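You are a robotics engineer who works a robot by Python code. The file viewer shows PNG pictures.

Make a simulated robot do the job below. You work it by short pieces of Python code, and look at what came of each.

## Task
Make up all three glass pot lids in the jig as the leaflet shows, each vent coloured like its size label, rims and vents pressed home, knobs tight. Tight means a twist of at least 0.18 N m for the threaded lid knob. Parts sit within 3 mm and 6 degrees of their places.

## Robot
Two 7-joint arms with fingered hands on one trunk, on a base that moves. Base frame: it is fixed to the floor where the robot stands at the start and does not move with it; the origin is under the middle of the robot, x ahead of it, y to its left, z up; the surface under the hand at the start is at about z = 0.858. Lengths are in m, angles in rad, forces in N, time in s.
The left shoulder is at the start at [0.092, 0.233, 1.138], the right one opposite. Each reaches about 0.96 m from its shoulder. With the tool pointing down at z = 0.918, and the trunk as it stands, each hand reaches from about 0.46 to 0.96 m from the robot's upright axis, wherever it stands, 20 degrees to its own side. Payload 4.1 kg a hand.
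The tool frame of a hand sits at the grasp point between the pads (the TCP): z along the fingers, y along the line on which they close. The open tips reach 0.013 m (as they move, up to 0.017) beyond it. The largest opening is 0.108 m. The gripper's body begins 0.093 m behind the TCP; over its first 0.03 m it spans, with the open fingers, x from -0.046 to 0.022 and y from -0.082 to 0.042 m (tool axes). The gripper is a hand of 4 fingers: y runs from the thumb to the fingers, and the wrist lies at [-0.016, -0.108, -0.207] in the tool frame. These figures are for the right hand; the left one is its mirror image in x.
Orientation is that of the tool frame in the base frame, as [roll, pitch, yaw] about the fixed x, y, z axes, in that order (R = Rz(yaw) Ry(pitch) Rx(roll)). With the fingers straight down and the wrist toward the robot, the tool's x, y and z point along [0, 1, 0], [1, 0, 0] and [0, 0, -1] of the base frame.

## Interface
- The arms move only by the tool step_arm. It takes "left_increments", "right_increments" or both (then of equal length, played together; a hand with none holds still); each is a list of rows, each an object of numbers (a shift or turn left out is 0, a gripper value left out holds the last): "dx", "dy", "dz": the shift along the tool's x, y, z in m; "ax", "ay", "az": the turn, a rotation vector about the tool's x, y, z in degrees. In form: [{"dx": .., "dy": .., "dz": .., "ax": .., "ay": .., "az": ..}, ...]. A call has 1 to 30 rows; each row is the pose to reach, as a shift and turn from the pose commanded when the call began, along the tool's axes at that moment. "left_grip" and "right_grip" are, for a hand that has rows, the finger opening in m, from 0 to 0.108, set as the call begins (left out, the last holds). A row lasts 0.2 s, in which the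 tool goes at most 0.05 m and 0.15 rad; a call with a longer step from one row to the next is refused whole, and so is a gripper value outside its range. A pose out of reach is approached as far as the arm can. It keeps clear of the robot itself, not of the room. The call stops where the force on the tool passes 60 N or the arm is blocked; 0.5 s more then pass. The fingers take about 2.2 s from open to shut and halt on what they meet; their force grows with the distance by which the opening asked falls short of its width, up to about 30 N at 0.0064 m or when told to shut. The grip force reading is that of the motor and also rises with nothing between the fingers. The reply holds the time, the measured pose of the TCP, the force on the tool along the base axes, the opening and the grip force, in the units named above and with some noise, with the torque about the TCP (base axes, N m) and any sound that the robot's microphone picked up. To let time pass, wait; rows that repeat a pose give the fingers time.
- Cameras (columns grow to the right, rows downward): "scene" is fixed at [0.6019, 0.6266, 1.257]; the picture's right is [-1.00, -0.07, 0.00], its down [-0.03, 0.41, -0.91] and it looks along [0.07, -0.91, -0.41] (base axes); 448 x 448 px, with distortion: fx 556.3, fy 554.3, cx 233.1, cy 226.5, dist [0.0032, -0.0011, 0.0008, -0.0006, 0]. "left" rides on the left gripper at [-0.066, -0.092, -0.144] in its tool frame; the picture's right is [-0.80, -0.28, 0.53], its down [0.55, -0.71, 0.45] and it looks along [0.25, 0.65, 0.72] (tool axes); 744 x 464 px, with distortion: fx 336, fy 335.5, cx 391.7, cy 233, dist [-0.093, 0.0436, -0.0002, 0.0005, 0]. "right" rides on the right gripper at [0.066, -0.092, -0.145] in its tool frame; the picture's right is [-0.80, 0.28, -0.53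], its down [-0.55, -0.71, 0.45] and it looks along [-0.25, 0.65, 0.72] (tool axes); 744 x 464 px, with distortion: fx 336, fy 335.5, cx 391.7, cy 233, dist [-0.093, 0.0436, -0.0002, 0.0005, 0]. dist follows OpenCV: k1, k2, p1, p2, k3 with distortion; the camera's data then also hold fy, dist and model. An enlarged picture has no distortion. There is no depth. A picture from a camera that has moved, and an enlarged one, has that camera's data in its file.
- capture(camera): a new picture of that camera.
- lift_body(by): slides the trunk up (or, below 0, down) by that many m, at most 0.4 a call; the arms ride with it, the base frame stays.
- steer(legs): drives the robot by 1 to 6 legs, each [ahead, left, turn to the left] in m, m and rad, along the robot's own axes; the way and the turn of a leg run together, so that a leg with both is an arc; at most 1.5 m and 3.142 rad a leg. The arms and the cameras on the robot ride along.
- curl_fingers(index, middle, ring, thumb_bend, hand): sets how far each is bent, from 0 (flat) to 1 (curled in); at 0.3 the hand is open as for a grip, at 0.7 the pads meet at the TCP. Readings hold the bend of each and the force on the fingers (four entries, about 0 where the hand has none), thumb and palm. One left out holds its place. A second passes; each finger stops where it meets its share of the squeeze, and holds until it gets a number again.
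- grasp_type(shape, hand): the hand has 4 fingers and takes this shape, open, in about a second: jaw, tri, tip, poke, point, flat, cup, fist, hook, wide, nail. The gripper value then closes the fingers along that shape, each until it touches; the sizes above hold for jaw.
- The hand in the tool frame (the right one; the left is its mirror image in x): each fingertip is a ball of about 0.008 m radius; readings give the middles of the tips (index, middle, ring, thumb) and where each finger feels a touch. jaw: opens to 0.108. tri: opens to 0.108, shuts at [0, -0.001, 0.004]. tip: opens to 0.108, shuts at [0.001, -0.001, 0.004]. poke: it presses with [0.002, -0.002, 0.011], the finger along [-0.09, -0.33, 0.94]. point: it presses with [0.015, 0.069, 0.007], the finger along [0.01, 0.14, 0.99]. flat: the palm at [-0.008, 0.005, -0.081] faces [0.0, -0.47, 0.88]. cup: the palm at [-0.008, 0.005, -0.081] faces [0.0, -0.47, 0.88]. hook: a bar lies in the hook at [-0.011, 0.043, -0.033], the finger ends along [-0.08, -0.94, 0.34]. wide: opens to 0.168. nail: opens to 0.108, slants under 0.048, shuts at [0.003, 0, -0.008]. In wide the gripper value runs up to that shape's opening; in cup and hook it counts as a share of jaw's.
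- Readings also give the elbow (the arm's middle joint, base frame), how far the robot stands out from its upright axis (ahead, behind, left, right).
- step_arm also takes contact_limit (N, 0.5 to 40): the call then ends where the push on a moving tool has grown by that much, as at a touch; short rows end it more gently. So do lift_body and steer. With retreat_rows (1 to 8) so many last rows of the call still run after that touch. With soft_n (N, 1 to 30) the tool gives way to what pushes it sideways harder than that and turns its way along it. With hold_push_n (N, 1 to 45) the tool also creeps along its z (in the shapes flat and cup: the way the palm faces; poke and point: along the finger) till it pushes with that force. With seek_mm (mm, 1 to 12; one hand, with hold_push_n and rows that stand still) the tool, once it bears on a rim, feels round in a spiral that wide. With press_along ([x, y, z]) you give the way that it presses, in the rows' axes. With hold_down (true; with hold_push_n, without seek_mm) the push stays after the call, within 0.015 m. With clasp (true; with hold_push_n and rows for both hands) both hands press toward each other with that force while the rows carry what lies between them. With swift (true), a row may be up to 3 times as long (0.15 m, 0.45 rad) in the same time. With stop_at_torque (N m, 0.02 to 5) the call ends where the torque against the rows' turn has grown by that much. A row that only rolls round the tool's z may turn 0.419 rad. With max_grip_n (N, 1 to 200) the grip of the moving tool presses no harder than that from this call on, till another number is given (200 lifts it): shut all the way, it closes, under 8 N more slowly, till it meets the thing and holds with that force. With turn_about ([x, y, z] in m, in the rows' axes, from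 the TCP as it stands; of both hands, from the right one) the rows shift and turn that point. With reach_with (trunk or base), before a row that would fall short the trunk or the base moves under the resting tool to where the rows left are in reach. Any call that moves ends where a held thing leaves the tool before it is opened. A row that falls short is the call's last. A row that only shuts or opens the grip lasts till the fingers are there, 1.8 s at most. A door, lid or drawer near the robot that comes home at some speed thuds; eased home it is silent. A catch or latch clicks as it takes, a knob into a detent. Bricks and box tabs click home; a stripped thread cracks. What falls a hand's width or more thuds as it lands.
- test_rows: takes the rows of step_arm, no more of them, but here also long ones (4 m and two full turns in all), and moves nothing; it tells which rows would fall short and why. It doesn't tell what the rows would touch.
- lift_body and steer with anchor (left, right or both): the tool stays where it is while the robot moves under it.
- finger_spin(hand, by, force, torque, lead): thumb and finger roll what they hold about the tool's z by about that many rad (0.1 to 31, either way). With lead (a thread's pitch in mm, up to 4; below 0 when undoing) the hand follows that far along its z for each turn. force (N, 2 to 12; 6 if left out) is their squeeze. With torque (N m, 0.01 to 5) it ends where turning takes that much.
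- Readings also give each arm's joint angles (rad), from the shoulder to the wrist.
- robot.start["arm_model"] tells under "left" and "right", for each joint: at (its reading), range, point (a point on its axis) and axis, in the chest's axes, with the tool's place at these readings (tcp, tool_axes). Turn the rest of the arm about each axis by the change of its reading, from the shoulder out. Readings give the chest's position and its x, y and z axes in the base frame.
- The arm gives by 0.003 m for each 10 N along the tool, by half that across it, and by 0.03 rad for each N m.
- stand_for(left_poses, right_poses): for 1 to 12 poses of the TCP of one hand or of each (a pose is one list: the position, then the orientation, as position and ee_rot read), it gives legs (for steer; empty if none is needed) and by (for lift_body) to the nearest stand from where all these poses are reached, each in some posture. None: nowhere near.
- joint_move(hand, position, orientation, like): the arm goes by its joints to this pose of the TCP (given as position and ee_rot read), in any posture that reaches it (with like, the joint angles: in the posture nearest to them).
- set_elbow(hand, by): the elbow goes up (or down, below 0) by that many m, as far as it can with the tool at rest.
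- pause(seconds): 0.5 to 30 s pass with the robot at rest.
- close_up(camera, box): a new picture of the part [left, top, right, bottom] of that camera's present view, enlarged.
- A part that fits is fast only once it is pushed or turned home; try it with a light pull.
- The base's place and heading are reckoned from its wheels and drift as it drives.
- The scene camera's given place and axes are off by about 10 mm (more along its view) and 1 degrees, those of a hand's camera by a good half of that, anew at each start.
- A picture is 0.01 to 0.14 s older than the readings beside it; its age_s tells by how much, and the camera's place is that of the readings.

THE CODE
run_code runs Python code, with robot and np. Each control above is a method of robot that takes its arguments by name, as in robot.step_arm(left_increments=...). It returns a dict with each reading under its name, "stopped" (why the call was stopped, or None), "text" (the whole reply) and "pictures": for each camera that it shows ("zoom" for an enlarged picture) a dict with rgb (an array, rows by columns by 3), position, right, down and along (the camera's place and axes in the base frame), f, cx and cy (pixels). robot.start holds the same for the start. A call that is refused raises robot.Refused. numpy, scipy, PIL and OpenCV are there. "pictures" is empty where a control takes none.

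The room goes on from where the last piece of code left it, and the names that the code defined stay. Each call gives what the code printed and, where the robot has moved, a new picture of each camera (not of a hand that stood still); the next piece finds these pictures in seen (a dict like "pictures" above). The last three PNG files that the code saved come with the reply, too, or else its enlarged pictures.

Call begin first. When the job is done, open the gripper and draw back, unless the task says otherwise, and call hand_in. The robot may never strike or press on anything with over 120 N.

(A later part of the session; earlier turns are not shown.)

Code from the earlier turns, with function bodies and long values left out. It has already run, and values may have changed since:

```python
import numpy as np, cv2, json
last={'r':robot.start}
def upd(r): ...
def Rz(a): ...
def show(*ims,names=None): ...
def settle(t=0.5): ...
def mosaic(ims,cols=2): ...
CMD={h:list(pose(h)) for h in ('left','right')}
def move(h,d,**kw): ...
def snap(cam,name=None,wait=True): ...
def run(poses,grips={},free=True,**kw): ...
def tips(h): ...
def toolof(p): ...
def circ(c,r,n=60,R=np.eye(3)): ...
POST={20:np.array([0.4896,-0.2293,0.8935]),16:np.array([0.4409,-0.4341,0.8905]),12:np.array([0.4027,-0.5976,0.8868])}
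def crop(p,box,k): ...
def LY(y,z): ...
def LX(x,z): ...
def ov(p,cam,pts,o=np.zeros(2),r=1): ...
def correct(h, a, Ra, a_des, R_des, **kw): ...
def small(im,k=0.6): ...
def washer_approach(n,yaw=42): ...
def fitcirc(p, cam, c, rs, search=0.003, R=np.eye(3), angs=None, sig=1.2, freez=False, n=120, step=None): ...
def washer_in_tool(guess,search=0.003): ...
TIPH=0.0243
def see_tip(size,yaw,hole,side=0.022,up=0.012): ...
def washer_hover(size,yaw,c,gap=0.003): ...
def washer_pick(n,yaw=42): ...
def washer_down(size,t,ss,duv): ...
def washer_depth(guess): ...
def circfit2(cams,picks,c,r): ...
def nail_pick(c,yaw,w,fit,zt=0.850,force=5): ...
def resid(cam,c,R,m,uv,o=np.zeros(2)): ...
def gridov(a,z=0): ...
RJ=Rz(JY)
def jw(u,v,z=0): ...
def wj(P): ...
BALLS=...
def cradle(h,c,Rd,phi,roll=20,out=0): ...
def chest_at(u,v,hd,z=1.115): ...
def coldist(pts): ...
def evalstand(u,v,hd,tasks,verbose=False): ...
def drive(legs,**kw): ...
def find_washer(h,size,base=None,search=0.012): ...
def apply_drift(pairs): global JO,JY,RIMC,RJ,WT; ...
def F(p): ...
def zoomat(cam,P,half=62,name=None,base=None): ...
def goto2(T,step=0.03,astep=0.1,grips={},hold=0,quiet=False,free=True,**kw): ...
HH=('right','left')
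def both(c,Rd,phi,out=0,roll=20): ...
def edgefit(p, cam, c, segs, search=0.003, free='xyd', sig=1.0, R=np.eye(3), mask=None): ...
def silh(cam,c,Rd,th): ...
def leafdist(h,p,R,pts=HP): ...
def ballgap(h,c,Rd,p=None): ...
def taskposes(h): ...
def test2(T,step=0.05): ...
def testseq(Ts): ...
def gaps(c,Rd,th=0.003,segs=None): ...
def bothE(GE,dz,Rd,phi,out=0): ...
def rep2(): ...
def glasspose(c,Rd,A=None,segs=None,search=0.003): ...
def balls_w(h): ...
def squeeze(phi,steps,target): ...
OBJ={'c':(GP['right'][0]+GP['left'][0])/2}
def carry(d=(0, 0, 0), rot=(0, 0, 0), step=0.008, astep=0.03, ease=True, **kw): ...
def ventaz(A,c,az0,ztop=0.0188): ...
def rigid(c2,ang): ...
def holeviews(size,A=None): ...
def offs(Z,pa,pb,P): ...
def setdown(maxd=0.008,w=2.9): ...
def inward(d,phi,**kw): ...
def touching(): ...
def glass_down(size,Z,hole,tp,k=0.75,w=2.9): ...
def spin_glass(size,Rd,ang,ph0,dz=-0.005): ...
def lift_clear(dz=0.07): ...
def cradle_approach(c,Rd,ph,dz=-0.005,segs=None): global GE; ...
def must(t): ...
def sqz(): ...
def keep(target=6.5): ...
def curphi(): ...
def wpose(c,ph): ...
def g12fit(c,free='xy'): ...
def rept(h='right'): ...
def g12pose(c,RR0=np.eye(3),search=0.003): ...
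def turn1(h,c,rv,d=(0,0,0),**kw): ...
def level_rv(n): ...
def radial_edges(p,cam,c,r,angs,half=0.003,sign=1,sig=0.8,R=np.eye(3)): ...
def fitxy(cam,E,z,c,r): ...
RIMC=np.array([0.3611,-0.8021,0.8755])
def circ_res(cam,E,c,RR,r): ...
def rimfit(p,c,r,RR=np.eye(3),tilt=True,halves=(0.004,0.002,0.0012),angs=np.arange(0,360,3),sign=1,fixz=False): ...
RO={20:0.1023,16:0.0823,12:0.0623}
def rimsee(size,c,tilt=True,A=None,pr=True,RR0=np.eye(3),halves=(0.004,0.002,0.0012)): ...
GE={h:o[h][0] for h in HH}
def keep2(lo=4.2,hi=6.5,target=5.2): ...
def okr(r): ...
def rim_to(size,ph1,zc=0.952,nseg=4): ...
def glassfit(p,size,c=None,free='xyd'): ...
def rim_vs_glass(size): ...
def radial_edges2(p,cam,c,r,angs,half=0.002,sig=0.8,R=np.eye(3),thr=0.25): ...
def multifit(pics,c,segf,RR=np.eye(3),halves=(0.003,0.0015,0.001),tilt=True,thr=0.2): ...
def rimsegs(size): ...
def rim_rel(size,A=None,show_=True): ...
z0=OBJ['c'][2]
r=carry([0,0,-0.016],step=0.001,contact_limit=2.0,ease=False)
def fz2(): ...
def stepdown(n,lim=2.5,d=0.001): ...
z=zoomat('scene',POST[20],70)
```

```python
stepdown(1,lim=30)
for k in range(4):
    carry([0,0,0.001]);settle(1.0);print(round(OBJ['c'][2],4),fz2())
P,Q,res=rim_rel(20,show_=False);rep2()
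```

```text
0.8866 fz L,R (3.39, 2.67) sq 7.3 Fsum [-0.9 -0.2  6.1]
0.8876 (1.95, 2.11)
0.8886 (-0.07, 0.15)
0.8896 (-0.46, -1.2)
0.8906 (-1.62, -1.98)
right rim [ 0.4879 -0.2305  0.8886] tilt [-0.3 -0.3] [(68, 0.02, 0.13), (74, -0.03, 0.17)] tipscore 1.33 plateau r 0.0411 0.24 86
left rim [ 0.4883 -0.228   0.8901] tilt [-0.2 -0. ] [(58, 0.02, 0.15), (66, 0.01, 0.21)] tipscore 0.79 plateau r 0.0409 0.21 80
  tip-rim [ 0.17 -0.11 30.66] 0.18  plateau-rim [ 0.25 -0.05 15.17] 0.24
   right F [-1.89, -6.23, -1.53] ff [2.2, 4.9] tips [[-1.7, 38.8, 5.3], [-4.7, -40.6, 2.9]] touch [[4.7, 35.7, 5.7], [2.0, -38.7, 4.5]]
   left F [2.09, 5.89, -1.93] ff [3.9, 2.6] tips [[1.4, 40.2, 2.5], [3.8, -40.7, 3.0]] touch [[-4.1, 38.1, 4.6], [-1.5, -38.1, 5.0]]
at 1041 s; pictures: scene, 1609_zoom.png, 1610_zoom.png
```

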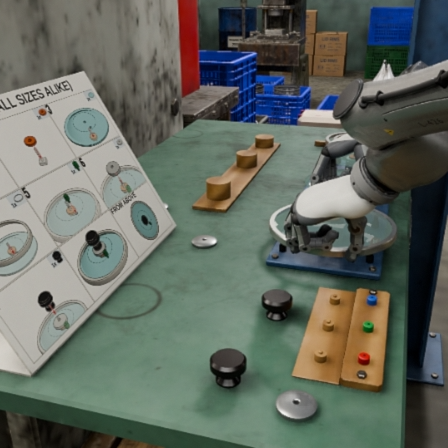

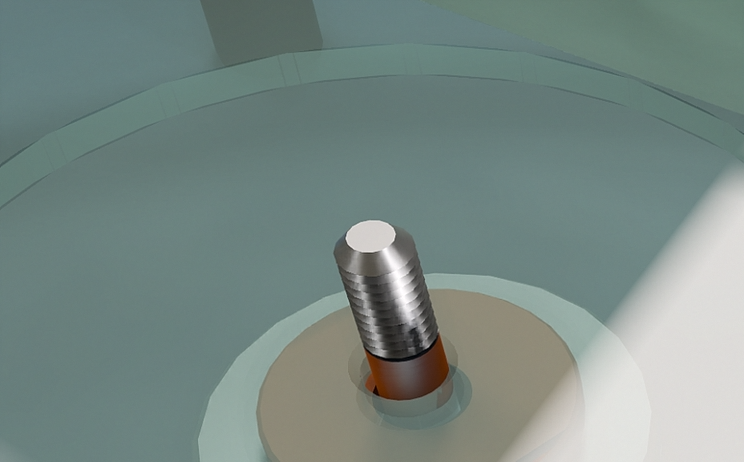

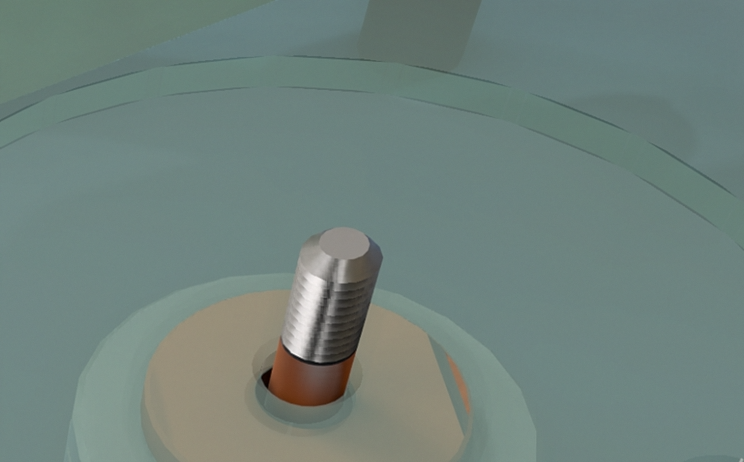

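```python
carry([0,0,-0.0025],step=0.001);settle(1.0);print(fz2())
def cradle_release(out=0.011):
    inward(-out,curphi());settle();print(touching())
    lift_clear(0.075)
cradle_release()
A={h:snap(h,wait=(h=='right')) for h in HH}
OBJ['c']=np.r_[POST[20][:2],0.8883]
P,Q,res=rim_rel(20,A,show_=False)
z=zoomat('right',POST[20],62,base=A['right']);show(z)
```

```text
(1.22, 0.79)
  ! ['stopped in row 6 (left hand): the held thing left the tool; the commanded pose is now the measured one']
{'right': [0.1, 0.1], 'left': [0.0, 0.1]}
right rim [ 0.4869 -0.2298  0.8886] tilt [-0.4 -0.1] [(74, 0.04, 0.23), (87, -0.01, 0.2)] tipscore 1.76 plateau r 0.041 0.27 80
left rim [ 0.4873 -0.2272  0.8896] tilt [-0.3  0.1] [(73, -0.02, 0.17), (78, 0.01, 0.2)] tipscore 0.82 plateau r 0.041 0.45 76
  tip-rim [ 0.11 -0.69 31.17] 0.18  plateau-rim [-0.41 -0.03 16.  ] 0.24
at 1052 s; pictures: scene, right, left, show0.png
```

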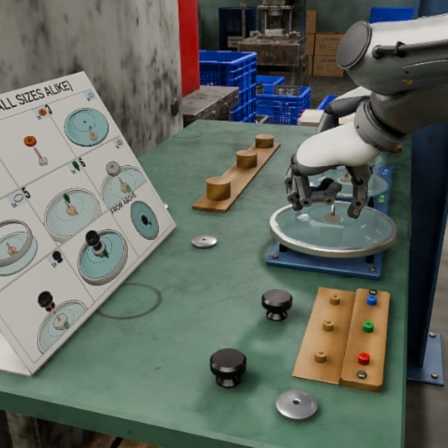

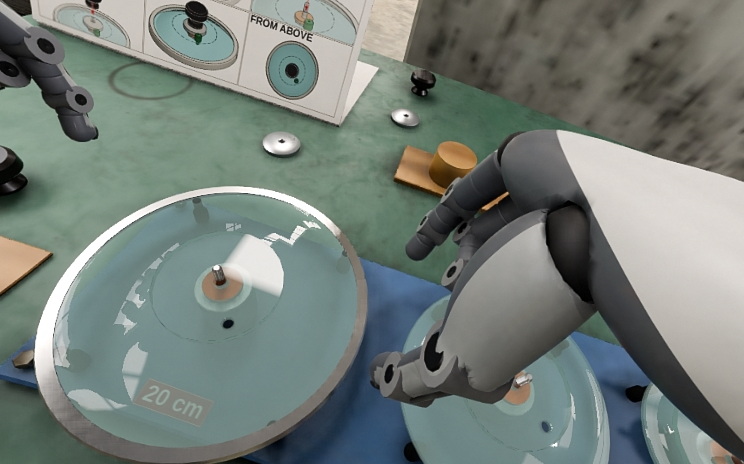

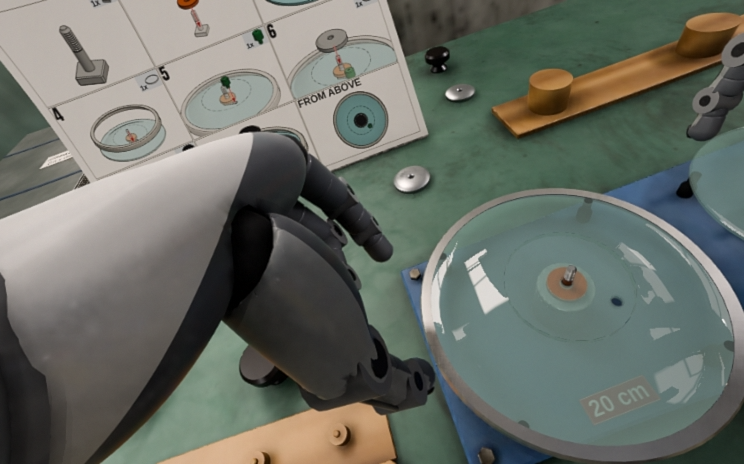

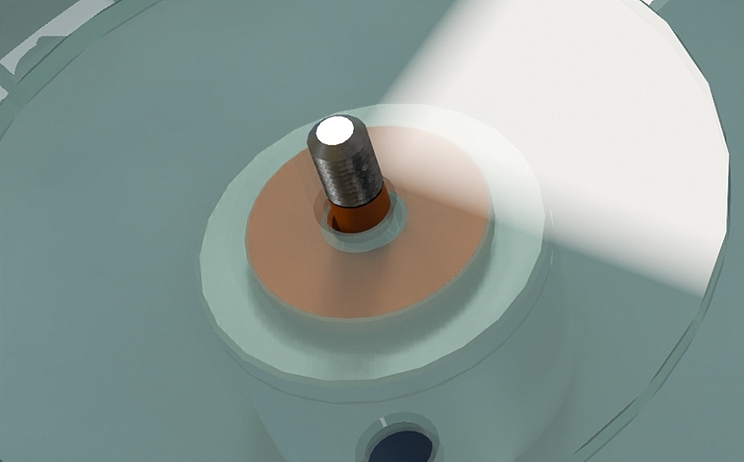

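```python
def rimsee2(size,c,tilt=True,A=None):
    A=A or {h:snap(h,wait=(h=='right')) for h in HH};out={}
    for h in HH:
        cc,RR,st,O=multifit([A[h]],c,rimsegs(size),tilt=tilt,halves=(0.004,0.002,0.001));off=CMD[h][0]-toolof(A[h])[0];out[h]=(cc+off,RR,cc)
        print(h,cc+off,'tilt',np.degrees(RJ.T@RR[:,2])[:2].round(1),st,'gap,height',ballgap(h,cc,RO[size],A[h]).round(1).tolist())
    return out,A
def rim_approach(size,ph):
    global GE
    cz=np.array([RIMC[0],RIMC[1],0.869]);c1=np.r_[(CMD['left'][0]+CMD['right'][0])[:2]/2,0.97]
    seq=[both(c1,RO[size],curphi(),out=0.02),both(cz+[0,0,0.10],RO[size],ph,out=0.006),both(cz+[0,0,0.025],RO[size],ph,out=0.006)]
    must(testseq(seq+[both(cz,RO[size],ph)]))
    for T in seq[:2]: okr(goto2(T,quiet=True))
    okr(goto2(seq[2],step=0.012,quiet=True))
    o,A=rimsee(size,RIMC,tilt=True);GE={h:o[h][0] for h in HH}
    assert all(np.linalg.norm(GE[h]-RIMC)<0.005 for h in HH)
    okr(goto2(bothE(GE,-0.0078,RO[size],ph,0.004),step=0.004,contact_limit=3,quiet=True))
    o,A=rimsee(size,RIMC,tilt=True);GE={h:o[h][0] for h in HH}
    OBJ['c']=(GE['left']+GE['right'])/2;OBJ['phi']=ph
rim_approach(16,-54)
```

```text
(11, 'every row is in reach')
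right [ 0.3609 -0.8019  0.8765] tilt [0.  0.5] res 0.17 120 gap,height [[5.0, 16.5], [6.2, 17.0]]
left [ 0.361  -0.7988  0.8764] tilt [-0.3  0.3] res 0.16 113 gap,height [[4.8, 19.0], [3.2, 17.2]]
right [ 0.3603 -0.8023  0.8766] tilt [0.  0.5] res 0.2 120 gap,height [[2.2, -9.1], [3.2, -8.4]]
left [ 0.3614 -0.7994  0.8762] tilt [-0.2  0.1] res 0.2 120 gap,height [[3.2, -6.2], [4.7, -7.8]]
at 1063 s; pictures: scene, right, left
```

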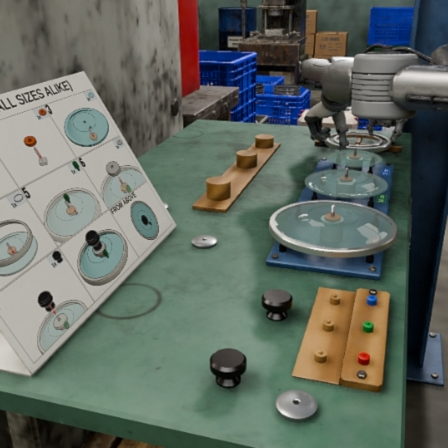

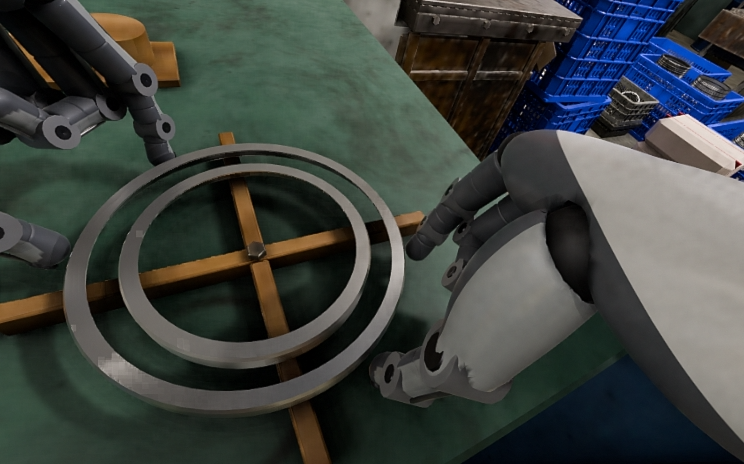

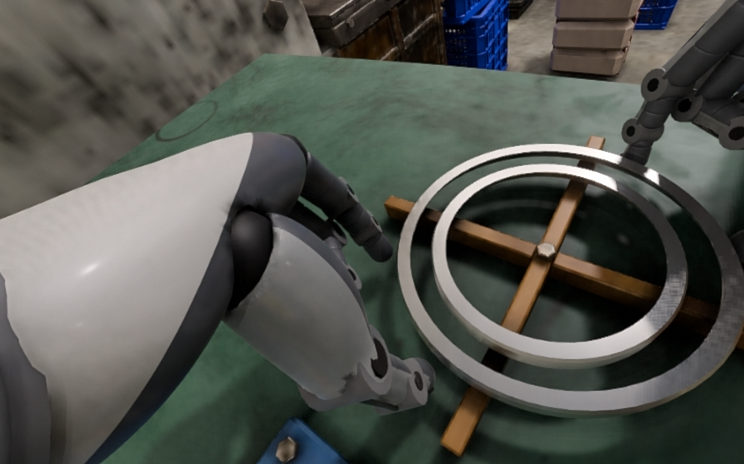

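```python
ph=-54;n=Rz(ph)@[0,1,0]
goto2({'right':(CMD['right'][0]+[0,0,0.0008],CMD['right'][1]),'left':(CMD['left'][0]-n*0.001-[0,0,0.0005],CMD['left'][1])},step=0.001,quiet=True,free=False)
tot=squeeze(ph,(0.0035,0.0015,0.001,0.001,0.001,0.001),3.8)
okr(carry([0,0,0.010],step=0.002));settle(1.0);rep2()
o,A=rimsee(16,OBJ['c'])
assert all(abs(o[h][0][2]-OBJ['c'][2])<0.003 and o[h][1][2,2]>0.999 for h in HH)
rim_to(16,-14,nseg=3)
okr(carry([0,0,0.905-OBJ['c'][2]],step=0.005));keep2()
P,Q,res=rim_rel(16)
```

```text
3.5 squeeze 0.4
5.0 squeeze 1.1
6.0 squeeze 3.0
7.0 squeeze 4.1
   right F [-3.72, -1.65, 0.11] ff [1.2, 2.6] tips [[0.6, 38.2, 5.5], [-3.5, -38.9, 3.1]] touch [[4.5, 35.6, 6.7], [2.1, -36.8, 5.1]]
   left F [3.83, 1.82, -0.06] ff [2.8, 1.1] tips [[0.0, 39.6, 2.9], [4.5, -39.1, 3.3]] touch [[-5.2, 36.8, 5.4], [-2.5, -35.7, 3.9]]
   right F [-2.91, -1.26, -0.37] ff [0.9, 2.3] tips [[0.6, 38.2, 5.5], [-3.5, -38.9, 3.1]] touch [[4.9, 35.1, 7.0], [1.9, -36.6, 4.7]]
   left F [2.95, 1.25, -0.47] ff [2.5, 0.8] tips [[0.0, 39.6, 2.9], [4.5, -39.1, 3.3]] touch [[-5.2, 36.9, 4.8], [-3.1, -35.7, 4.8]]
right [ 0.3616 -0.8007  0.8859] tilt [0.4 0.5] res 0.16 120 gap,height [[-2.2, -7.6], [-1.8, -6.3]]
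left [ 0.3606 -0.8009  0.8867] tilt [-0.2 -0.1] res 0.21 115 gap,height [[-1.8, -7.2], [-0.9, -8.8]]
  squeeze 3.1 -> 6.9 {'right': [2.0, 4.3], 'left': [3.8, 2.7]}
  squeeze 5.5 -> 5.5 {'right': [1.9, 4.0], 'left': [3.4, 2.5]}
  squeeze 6.2 -> 6.2 {'right': [2.2, 4.1], 'left': [3.3, 3.0]}
  squeeze 5.9 -> 5.9 {'right': [1.5, 4.5], 'left': [3.9, 2.2]}
  squeeze 4.1 -> 7.1 {'right': [1.9, 5.2], 'left': [4.3, 3.1]}
  squeeze 6.4 -> 6.4 {'right': [1.9, 4.8], 'left': [3.7, 2.9]}
right rim [ 0.4386 -0.4348  0.903 ] tilt [-0.1  0.6] [(81, 0.04, 0.18), (76, -0.03, 0.2)] tipscore 1.76 plateau r 0.0406 0.44 87
left rim [ 0.4381 -0.4344  0.905 ] tilt [-0.   0.7] [(83, -0.0, 0.2), (76, -0.02, 0.2)] tipscore 0.81 plateau r 0.0405 0.25 85
  tip-rim [-0.95  0.09 11.38] 1.52  plateau-rim [ 0.85  0.14 -5.55] 1.1
at 1093 s; pictures: scene, right, left, show0.png
```

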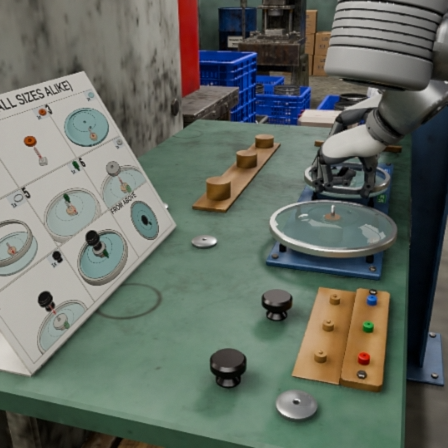

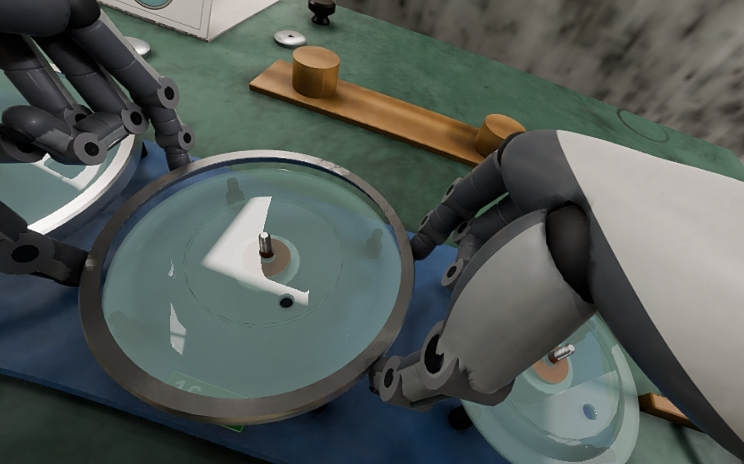

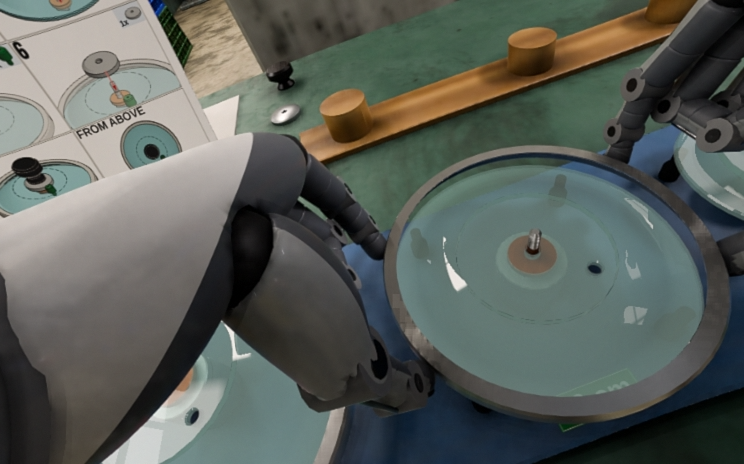

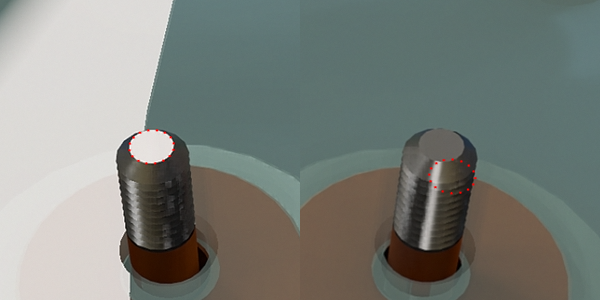

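```python
def rim_rel(size,A=None,show_=True):
    A=A or {h:snap(h,wait=(h=='right')) for h in HH};rays=[];ims=[];res={};PL=[];rel=None
    for h in ('right','left'):
        c,RR,st,O=multifit([A[h]],OBJ['c'],rimsegs(size));res[h]=(c,RR)
        t=POST[size]+[0,0,TIPH] if rel is None else c+rel
        z=zoomat(h,t,62,base=A[h]);cam=F(z);tc,s2=fitcirc(z,cam,t,[(0.0018,0)],0.004 if rel is None else 0.0012,n=40)
        if rel is None: rel=tc-c
        o=np.array(cam['position']);d=tc-o;d/=np.linalg.norm(d);rays.append((o-c,d))
        ims.append(crop(dict(z,rgb=ov(z,cam,circ(tc,0.0018,16),r=0.6)),(222,81,522,381),1)['rgb'])
        zp=tc[2]-TIPH+0.008;cam=F(A[h]);cc=np.r_[tc[:2],zp];r=0.0408
        for hf in (0.002,0.0012):
            E=radial_edges2(A[h],cam,cc,r,np.arange(0,360,4),hf,thr=0.05);x,e,n=fitxy(cam,E,zp,cc,r);cc=np.r_[x[:2],zp];r=x[2]
        d2=cc-o;d2/=np.linalg.norm(d2);PL.append((o-c,d2))
        print(h,'rim',c,'tilt',np.degrees(RJ.T@RR[:,2])[:2].round(1),st,'tipscore',round(s2,2),'plateau r',round(r,4),round(e,2),n)
    def inter(rays):
        M=sum(np.eye(3)-np.outer(d,d) for o,d in rays);P=np.linalg.solve(M,sum((np.eye(3)-np.outer(d,d))@o for o,d in rays))
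        return P,[np.linalg.norm(np.cross(P-o,d)) for o,d in rays]
    P,e=inter(rays);Q,e2=inter(PL)
    print('  tip-rim',(P*1000).round(2),round(e[0]*1000,2),' plateau-rim',(Q*1000).round(2),round(e2[0]*1000,2))
    if show_: show(mosaic(ims))
    return P,Q,res
P,Q,res=rim_rel(16)
```

```text
right rim [ 0.4386 -0.4349  0.9032] tilt [0.  0.6] [(80, 0.03, 0.16), (76, -0.01, 0.22)] tipscore 1.77 plateau r 0.0405 0.36 82
left rim [ 0.4381 -0.4344  0.905 ] tilt [-0.   0.7] [(82, 0.02, 0.17), (76, -0.04, 0.2)] tipscore 0.79 plateau r 0.0404 0.32 82
  tip-rim [ 0.05 -0.26 12.24] 0.13  plateau-rim [ 0.69 -0.4  -3.59] 0.03
at 1094 s; pictures: scene, show0.png
```

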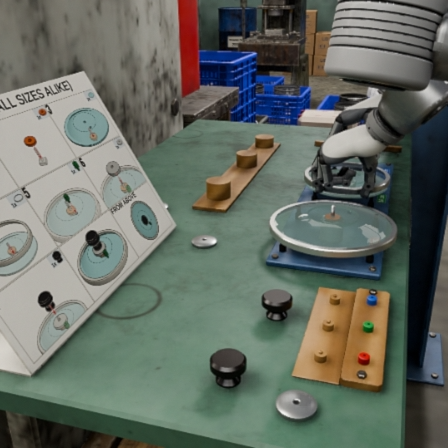

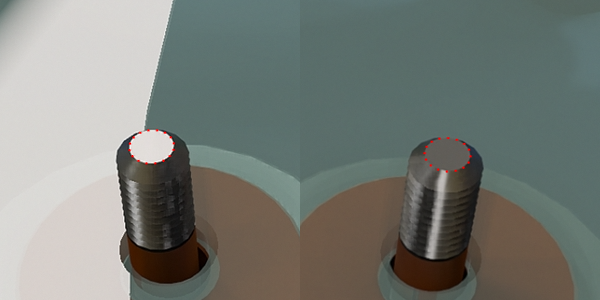

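```python
def rim_down(size,P,Q,res):
    n=sum(res[h][1][:,2] for h in HH);n/=np.linalg.norm(n)
    d=(0.3*P+0.7*Q);d[2]=0;togo={20:0.031,16:0.027,12:0.023}[size]-P[2]
    okr(carry(d,rot=level_rv(n)*0.8,step=0.001))
    okr(carry([0,0,-(togo-0.010)],step=0.002));settle()
    P,Q,res=rim_rel(size,show_=False)
    d=(0.3*P+0.7*Q);d[2]=0
    assert np.linalg.norm(d)<0.0015
    okr(carry(d*0.7,step=0.001))
    stepdown(4,lim=1.5,d=0.002)
    if sum(fz2())<1.5: stepdown(5,lim=5.0)
rim_down(16,P,Q,res)
P,Q,res=rim_rel(16)
```

```text
right rim [ 0.4392 -0.4351  0.8984] tilt [0.2 0.1] [(83, 0.04, 0.15), (75, -0.04, 0.25)] tipscore 1.57 plateau r 0.0409 0.25 84
left rim [ 0.4392 -0.4345  0.8999] tilt [0.1 0.1] [(83, -0.01, 0.19), (76, -0.01, 0.21)] tipscore 0.85 plateau r 0.041 0.24 89
  tip-rim [-0.59 -0.35 17.26] 0.06  plateau-rim [-0.69 -0.53  2.02] 0.15
   0.8982 fz L,R (-0.36, -0.63) sq 7.2 Fsum [ 0.1 -0.3 -1. ]
   0.8962 fz L,R (-0.47, -0.31) sq 6.8 Fsum [-0.  -0.2 -0.8]
   0.8942 fz L,R (-0.13, -0.46) sq 7.6 Fsum [ 0.  -0.1 -0.6]
   0.8922 fz L,R (-0.09, -0.18) sq 6.2 Fsum [ 0.1 -0.3 -0.3]
   0.8912 fz L,R (-0.12, -0.09) sq 5.7 Fsum [ 0.1 -0.1 -0.2]
   0.8902 fz L,R (-0.08, -0.39) sq 6.4 Fsum [-0.2 -0.1 -0.5]
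   0.8892 fz L,R (-0.15, 0.64) sq 7.0 Fsum [-0.4  0.1  0.5]
   0.8882 fz L,R (0.53, 1.94) sq 4.0 Fsum [-0.  -0.4  2.5]
  ! ['heard: snap']
   0.8872 fz L,R (1.32, 2.01) sq 3.8 Fsum [0.2 0.1 3.3]
right rim [ 0.439  -0.4357  0.8883] tilt [-0.2 -0. ] [(83, 0.02, 0.13), (75, -0.03, 0.16)] tipscore 1.37 plateau r 0.0406 0.22 87
left rim [ 0.4381 -0.435   0.8888] tilt [-0.3  0. ] [(83, 0.02, 0.16), (76, -0.02, 0.18)] tipscore 0.89 plateau r 0.0405 0.21 85
  tip-rim [-0.17  0.37 27.  ] 0.11  plateau-rim [ 0.11 -0.07 11.2 ] 0.01
at 1111 s; pictures: scene, right, left, show0.png
```

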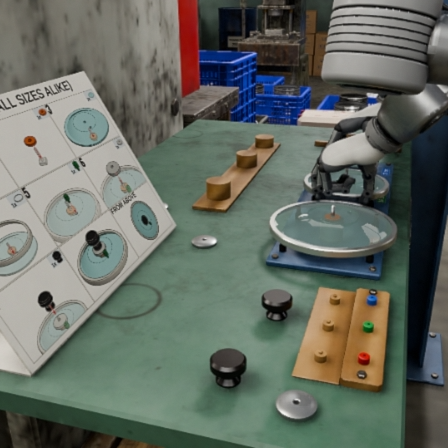

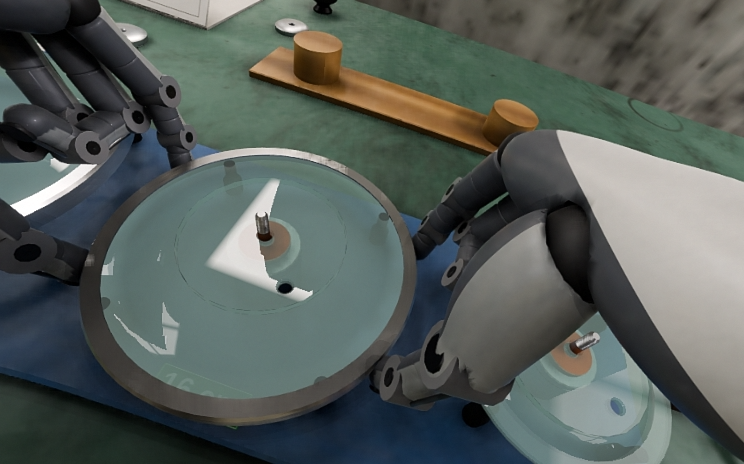

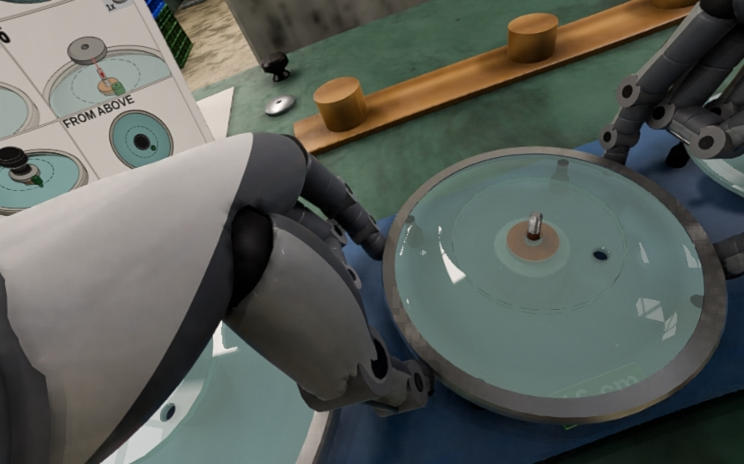

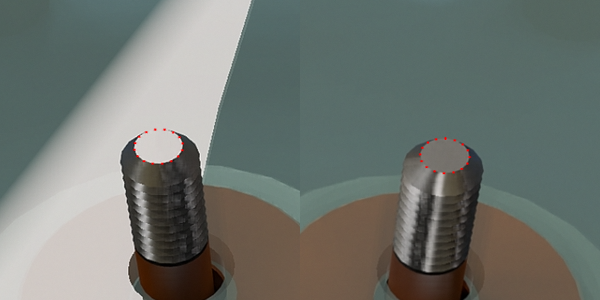

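```python
def rim_finish(w):
    keep2(5.0,7.5,6.3);stepdown(1,lim=30);k=0
    while k<6:
        carry([0,0,0.001]);settle(1.0);k+=1;print(round(OBJ['c'][2],4),fz2())
        if sum(fz2())<-w: break
    carry([0,0,-0.002],step=0.001);settle(1.0);print(fz2())
    cradle_release(0.010)
rim_finish(1.7)
OBJ['c']=np.r_[POST[16][:2],0.8883]
P,Q,res=rim_rel(16)
```

```text
squeeze 4.0 -> 8.5 {'right': [2.9, 5.4], 'left': [4.6, 3.8]}
   0.8862 fz L,R (3.54, 3.27) sq 8.2 Fsum [-0.4  0.7  6.8]
0.8872 (2.18, 1.97)
0.8882 (0.71, -0.06)
0.8892 (-0.05, -0.7)
0.8902 (-1.0, -1.36)
(1.82, 0.19)
  ! ['stopped in row 8 (left hand): the held thing left the tool; the commanded pose is now the measured one']
{'right': [0.0, 0.1], 'left': [0.6, 0.0]}
Traceback (most recent call last):
  File "code145", line 8, in <module>
    rim_finish(1.7)
    ~~~~~~~~~~^^^^^
  File "code145", line 7, in rim_finish
    cradle_release(0.010)
    ~~~~~~~~~~~~~~^^^^^^^
  File "code140", line 4, in cradle_release
    lift_clear(0.075)
    ~~~~~~~~~~^^^^^^^
  File "code96", line 11, in lift_clear
    settle();assert max(max(v) for v in touching().values())<0.35,touching()
                    ^^^^^^^^^^^^^^^^^^^^^^^^^^^^^^^^^^^^^^^^^^^^^
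AssertionError: {'right': [0.0, 0.0], 'left': [0.6, 0.0]}
at 1127 s; pictures: scene, right, left
```

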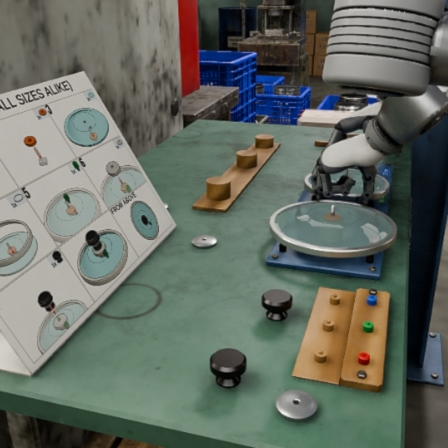

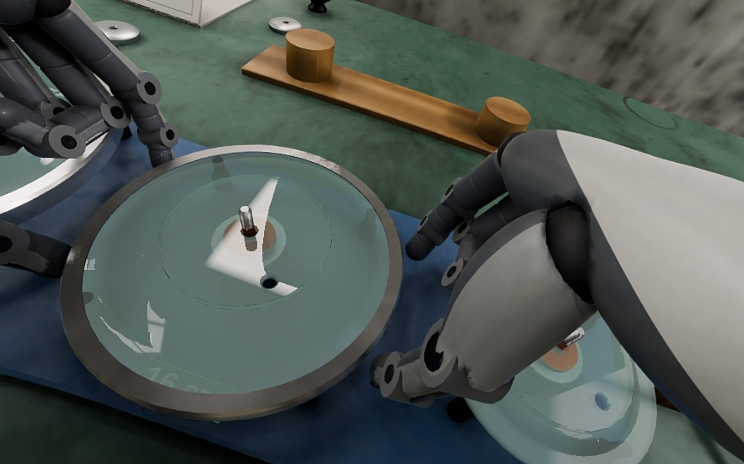

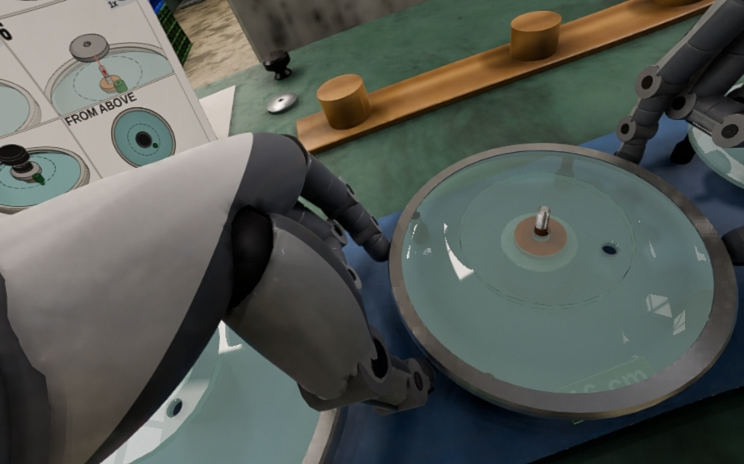

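```python
rep2();n=Rz(curphi())@[0,1,0]
move('left',n*0.004,step=0.001,free=False,quiet=True);settle();rep2();print(touching())
lift_clear(0.075)
OBJ['c']=np.r_[POST[16][:2],0.8883]
P,Q,res=rim_rel(16)
```

```text
right F [0.06, -0.41, -0.31] ff [0.0, 0.0] tips [[0.4, 38.1, 5.0], [-3.7, -37.5, 3.0]] touch None
   left F [-0.08, 0.53, 0.2] ff [0.6, 0.0] tips [[-0.2, 37.8, 3.4], [4.2, -38.7, 3.0]] touch [[-5.7, 35.4, 5.9], None]
   right F [0.35, 0.07, -0.11] ff [0.0, 0.0] tips [[0.4, 38.1, 5.0], [-3.7, -37.5, 3.0]] touch None
   left F [-0.34, -0.11, 0.19] ff [0.0, 0.0] tips [[-0.2, 37.8, 3.4], [4.2, -38.7, 3.0]] touch None
{'right': [0.0, 0.0], 'left': [0.0, 0.0]}
right rim [ 0.4384 -0.4364  0.8887] tilt [-0.4 -0.2] [(83, 0.05, 0.19), (76, -0.03, 0.22)] tipscore 1.87 plateau r 0.0407 0.28 80
left rim [ 0.4382 -0.4336  0.8902] tilt [-0.4  0.1] [(83, -0.02, 0.2), (76, -0.02, 0.2)] tipscore 0.9 plateau r 0.0408 0.31 85
  tip-rim [ 0.23  0.46 27.14] 0.05  plateau-rim [-0.32  0.16 12.66] 0.02
at 1133 s; pictures: scene, right, left, show0.png
```

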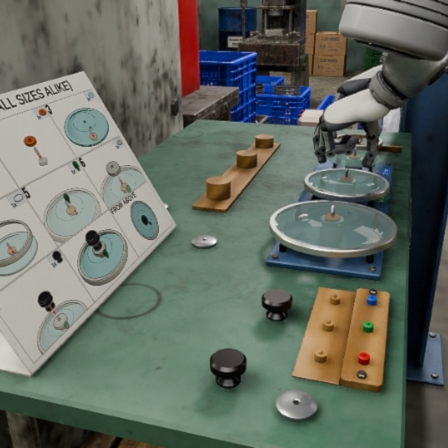

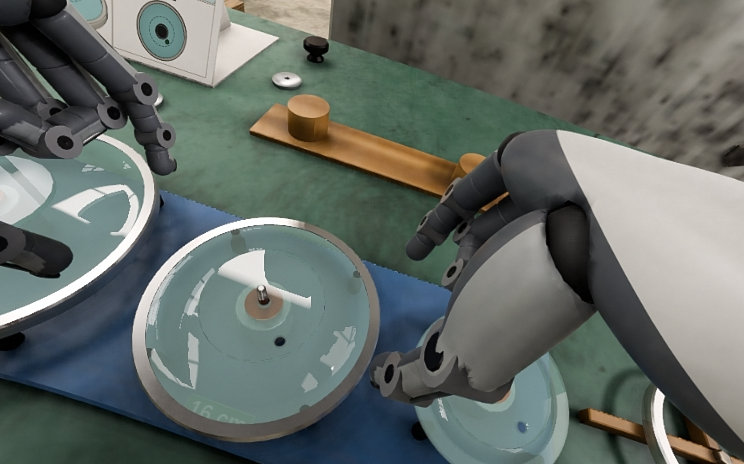

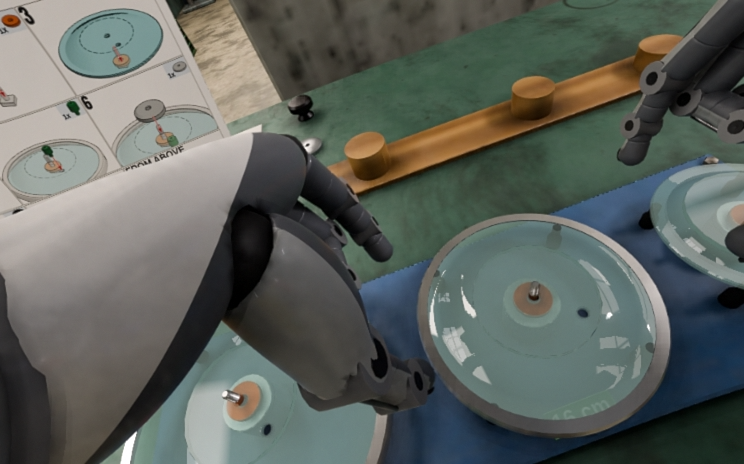

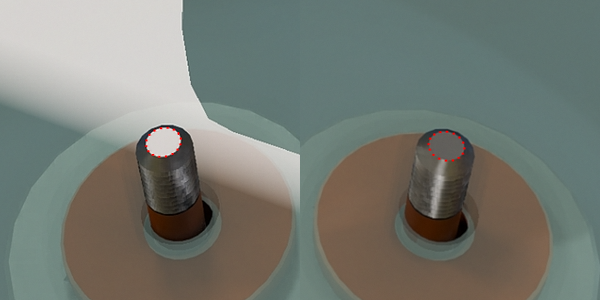

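```python
BALLS60={h:BALLS[h].copy() for h in HH}
run({h:[tuple(CMD[h])]*3 for h in HH},{h:0.042 for h in HH});settle()
for h in HH: upd(robot.curl_fingers(ring=0.95,hand=h))
TT={h:[] for h in HH}
for k in range(3):
    settle()
    for h in HH: TT[h].append(tips(h)[[0,3]])
for h in HH: BALLS[h]=np.mean(TT[h],0);print(h,(BALLS[h]*1000).round(1).tolist())
rim_approach(12,-55)
```

```text
right [[0.4, 28.7, 4.2], [-2.3, -29.6, 3.7]]
left [[-0.4, 28.6, 3.3], [1.5, -29.1, 3.5]]
(9, 'every row is in reach')
right [ 0.3592 -0.8017  0.8748] tilt [-0.1  0.2] res 0.25 120 gap,height [[4.7, 19.5], [3.5, 19.4]]
left [ 0.3621 -0.7999  0.8763] tilt [0.2 0.4] res 0.2 108 gap,height [[3.8, 17.7], [2.7, 17.9]]
right [ 0.3595 -0.8016  0.8744] tilt [0.1 0.5] res 0.2 120 gap,height [[4.0, -7.2], [4.1, -7.2]]
left [ 0.3617 -0.801   0.8763] tilt [-0.   0.2] res 0.22 117 gap,height [[4.2, -7.8], [4.7, -7.6]]
at 1148 s; pictures: scene, right, left
```

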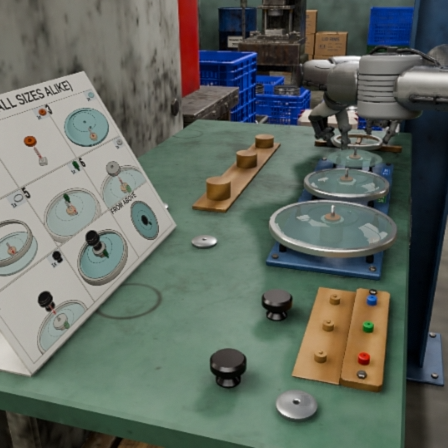

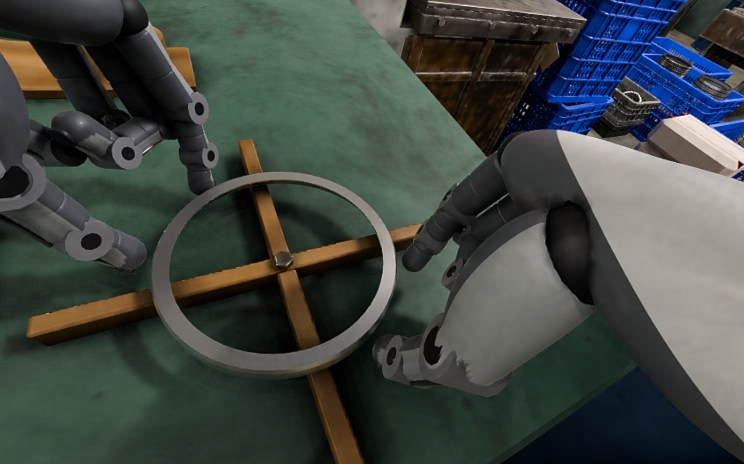

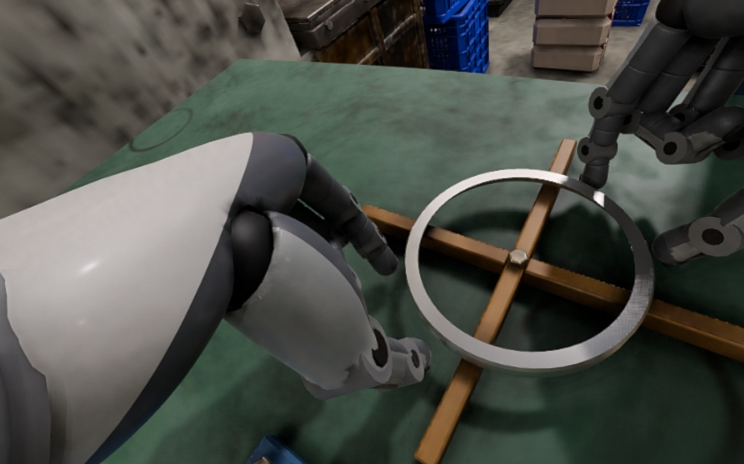

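```python
ph=-55
cp=np.r_[POST[12][:2],0.881]
must(testseq([both(OBJ['c']+[0,0,0.07],RO[12],ph),both(cp+[0,0,0.065],RO[12],-18),both(cp,RO[12],-18),both(cp,RO[12],-18,out=0.012)]))
tot=squeeze(ph,(0.004,0.0015,0.001,0.001,0.001,0.001),3.8)
okr(carry([0,0,0.010],step=0.002));settle(1.0);rep2()
o,A=rimsee(12,OBJ['c'])
assert all(abs(o[h][0][2]-OBJ['c'][2])<0.003 and o[h][1][2,2]>0.999 for h in HH)
rim_to(12,-18,zc=0.945,nseg=3)
okr(carry([0,0,0.905-OBJ['c'][2]],step=0.005));keep2()
P,Q,res=rim_rel(12)
```

```text
(6, 'every row is in reach')
4.0 squeeze 0.1
5.5 squeeze 1.1
6.5 squeeze 2.0
7.5 squeeze 4.2
   right F [-3.64, -1.97, 0.22] ff [1.7, 2.2] tips [[0.4, 28.7, 4.2], [-2.3, -29.6, 3.7]] touch [[4.5, 26.0, 6.2], [4.7, -28.1, 5.3]]
   left F [3.76, 1.94, 0.15] ff [3.1, 0.9] tips [[1.1, 30.3, 3.4], [1.5, -29.1, 3.5]] touch [[-5.3, 28.1, 6.1], [-3.5, -24.9, 6.1]]
   right F [-3.01, -1.55, -0.29] ff [1.7, 1.5] tips [[0.4, 28.7, 4.2], [-2.3, -29.6, 3.7]] touch [[5.2, 24.8, 6.1], [2.9, -28.3, 5.0]]
   left F [2.7, 1.36, -0.03] ff [2.4, 0.9] tips [[1.1, 30.3, 3.4], [1.4, -30.4, 2.9]] touch [[-5.1, 28.1, 6.0], [-4.3, -26.0, 5.8]]
right [ 0.3611 -0.802   0.8846] tilt [0.4 0.9] res 0.2 120 gap,height [[-2.3, -7.4], [-1.3, -7.5]]
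left [ 0.3616 -0.8008  0.8867] tilt [0.1 0.4] res 0.2 108 gap,height [[-0.6, -8.9], [-1.5, -7.4]]
  squeeze 3.0 -> 7.4 {'right': [3.0, 3.9], 'left': [4.4, 2.5]}
  squeeze 5.9 -> 5.9 {'right': [2.2, 3.8], 'left': [4.3, 1.8]}
  squeeze 4.7 -> 4.7 {'right': [2.1, 2.9], 'left': [3.6, 1.4]}
  squeeze 4.6 -> 4.6 {'right': [2.4, 2.5], 'left': [3.3, 1.5]}
  squeeze 3.2 -> 7.7 {'right': [2.8, 4.8], 'left': [5.0, 2.5]}
  squeeze 8.2 -> 3.8 {'right': [1.4, 2.6], 'left': [3.2, 0.8]}
right rim [ 0.3977 -0.6007  0.9034] tilt [-0.   0.3] [(89, 0.01, 0.17), (61, -0.03, 0.2)] tipscore 0.84 plateau r 0.0403 0.22 88
left rim [ 0.398  -0.5993  0.9054] tilt [-0.   0.3] [(90, -0.01, 0.19), (61, 0.01, 0.2)] tipscore 1.02 plateau r 0.0401 0.25 84
  tip-rim [0.24 0.28 7.05] 0.16  plateau-rim [ 0.54  0.04 -8.83] 0.06
at 1176 s; pictures: scene, right, left, show0.png
```

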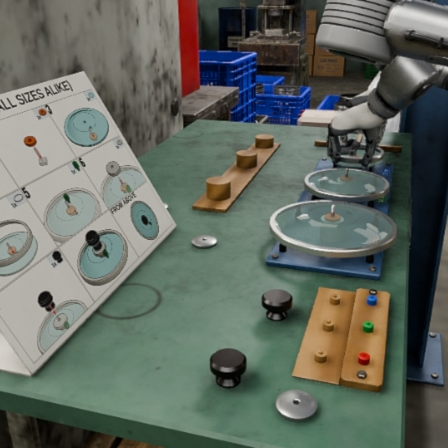

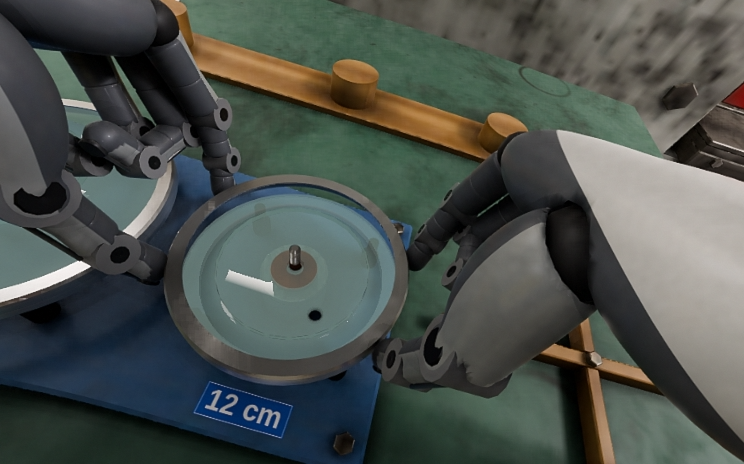

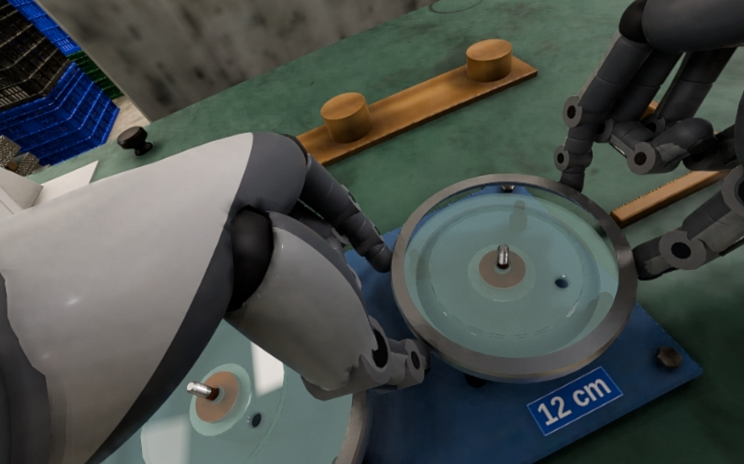

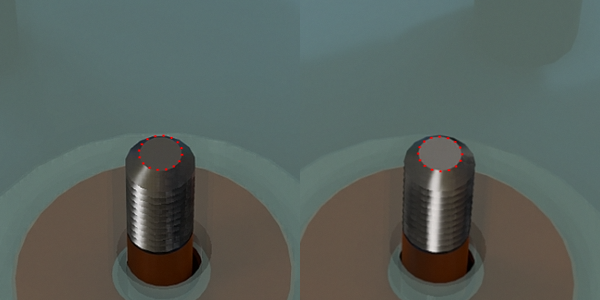

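```python
inward(0.001,curphi());settle();print(sqz())
rim_down(12,P,Q,res)
P,Q,res=rim_rel(12)
```

```text
5.040718302905605
right rim [ 0.3987 -0.6004  0.8984] tilt [ 0.  -1.1] [(94, 0.02, 0.18), (62, -0.0, 0.22)] tipscore 0.83 plateau r 0.0407 0.24 87
left rim [ 0.3984 -0.5995  0.8992] tilt [-0.2 -0.9] [(94, 0.01, 0.18), (61, -0.04, 0.29)] tipscore 1.07 plateau r 0.0404 0.24 87
  tip-rim [-0.29  0.74 12.87] 0.13  plateau-rim [ 0.08  0.39 -3.2 ] 0.19
   0.8971 fz L,R (-0.12, -0.1) sq 4.8 Fsum [-0.1 -0.1 -0.2]
   0.8951 fz L,R (-0.21, -0.17) sq 4.9 Fsum [ 0.3  0.4 -0.4]
   0.8931 fz L,R (-0.12, -0.19) sq 5.2 Fsum [ 0.3 -0.2 -0.3]
   0.8911 fz L,R (-0.12, -0.39) sq 5.7 Fsum [-0.2  0.4 -0.5]
   0.8901 fz L,R (-0.03, 0.01) sq 3.6 Fsum [-0.3  0.1 -0. ]
   0.8891 fz L,R (0.91, 1.3) sq 3.0 Fsum [-0.2 -0.2  2.2]
   0.8881 fz L,R (0.72, 0.6) sq 1.8 Fsum [ 0.  -0.4  1.3]
   0.8871 fz L,R (1.0, 0.94) sq 1.6 Fsum [0.1 0.2 1.9]
   0.8861 fz L,R (0.1, 0.4) sq 1.0 Fsum [-0.  -0.3  0.5]
right rim [ 0.3977 -0.6006  0.8887] tilt [-0.  0.] [(94, 0.01, 0.16), (62, -0.01, 0.24)] tipscore 0.8 plateau r 0.0407 0.25 86
left rim [ 0.3979 -0.5992  0.8898] tilt [-0.1 -0.1] [(94, 0.02, 0.16), (63, 0.01, 0.23)] tipscore 0.98 plateau r 0.0405 0.16 80
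  tip-rim [ 0.42  0.01 22.01] 0.13  plateau-rim [ 0.79 -0.18  6.14] 0.22
at 1194 s; pictures: scene, right, left, show0.png
```

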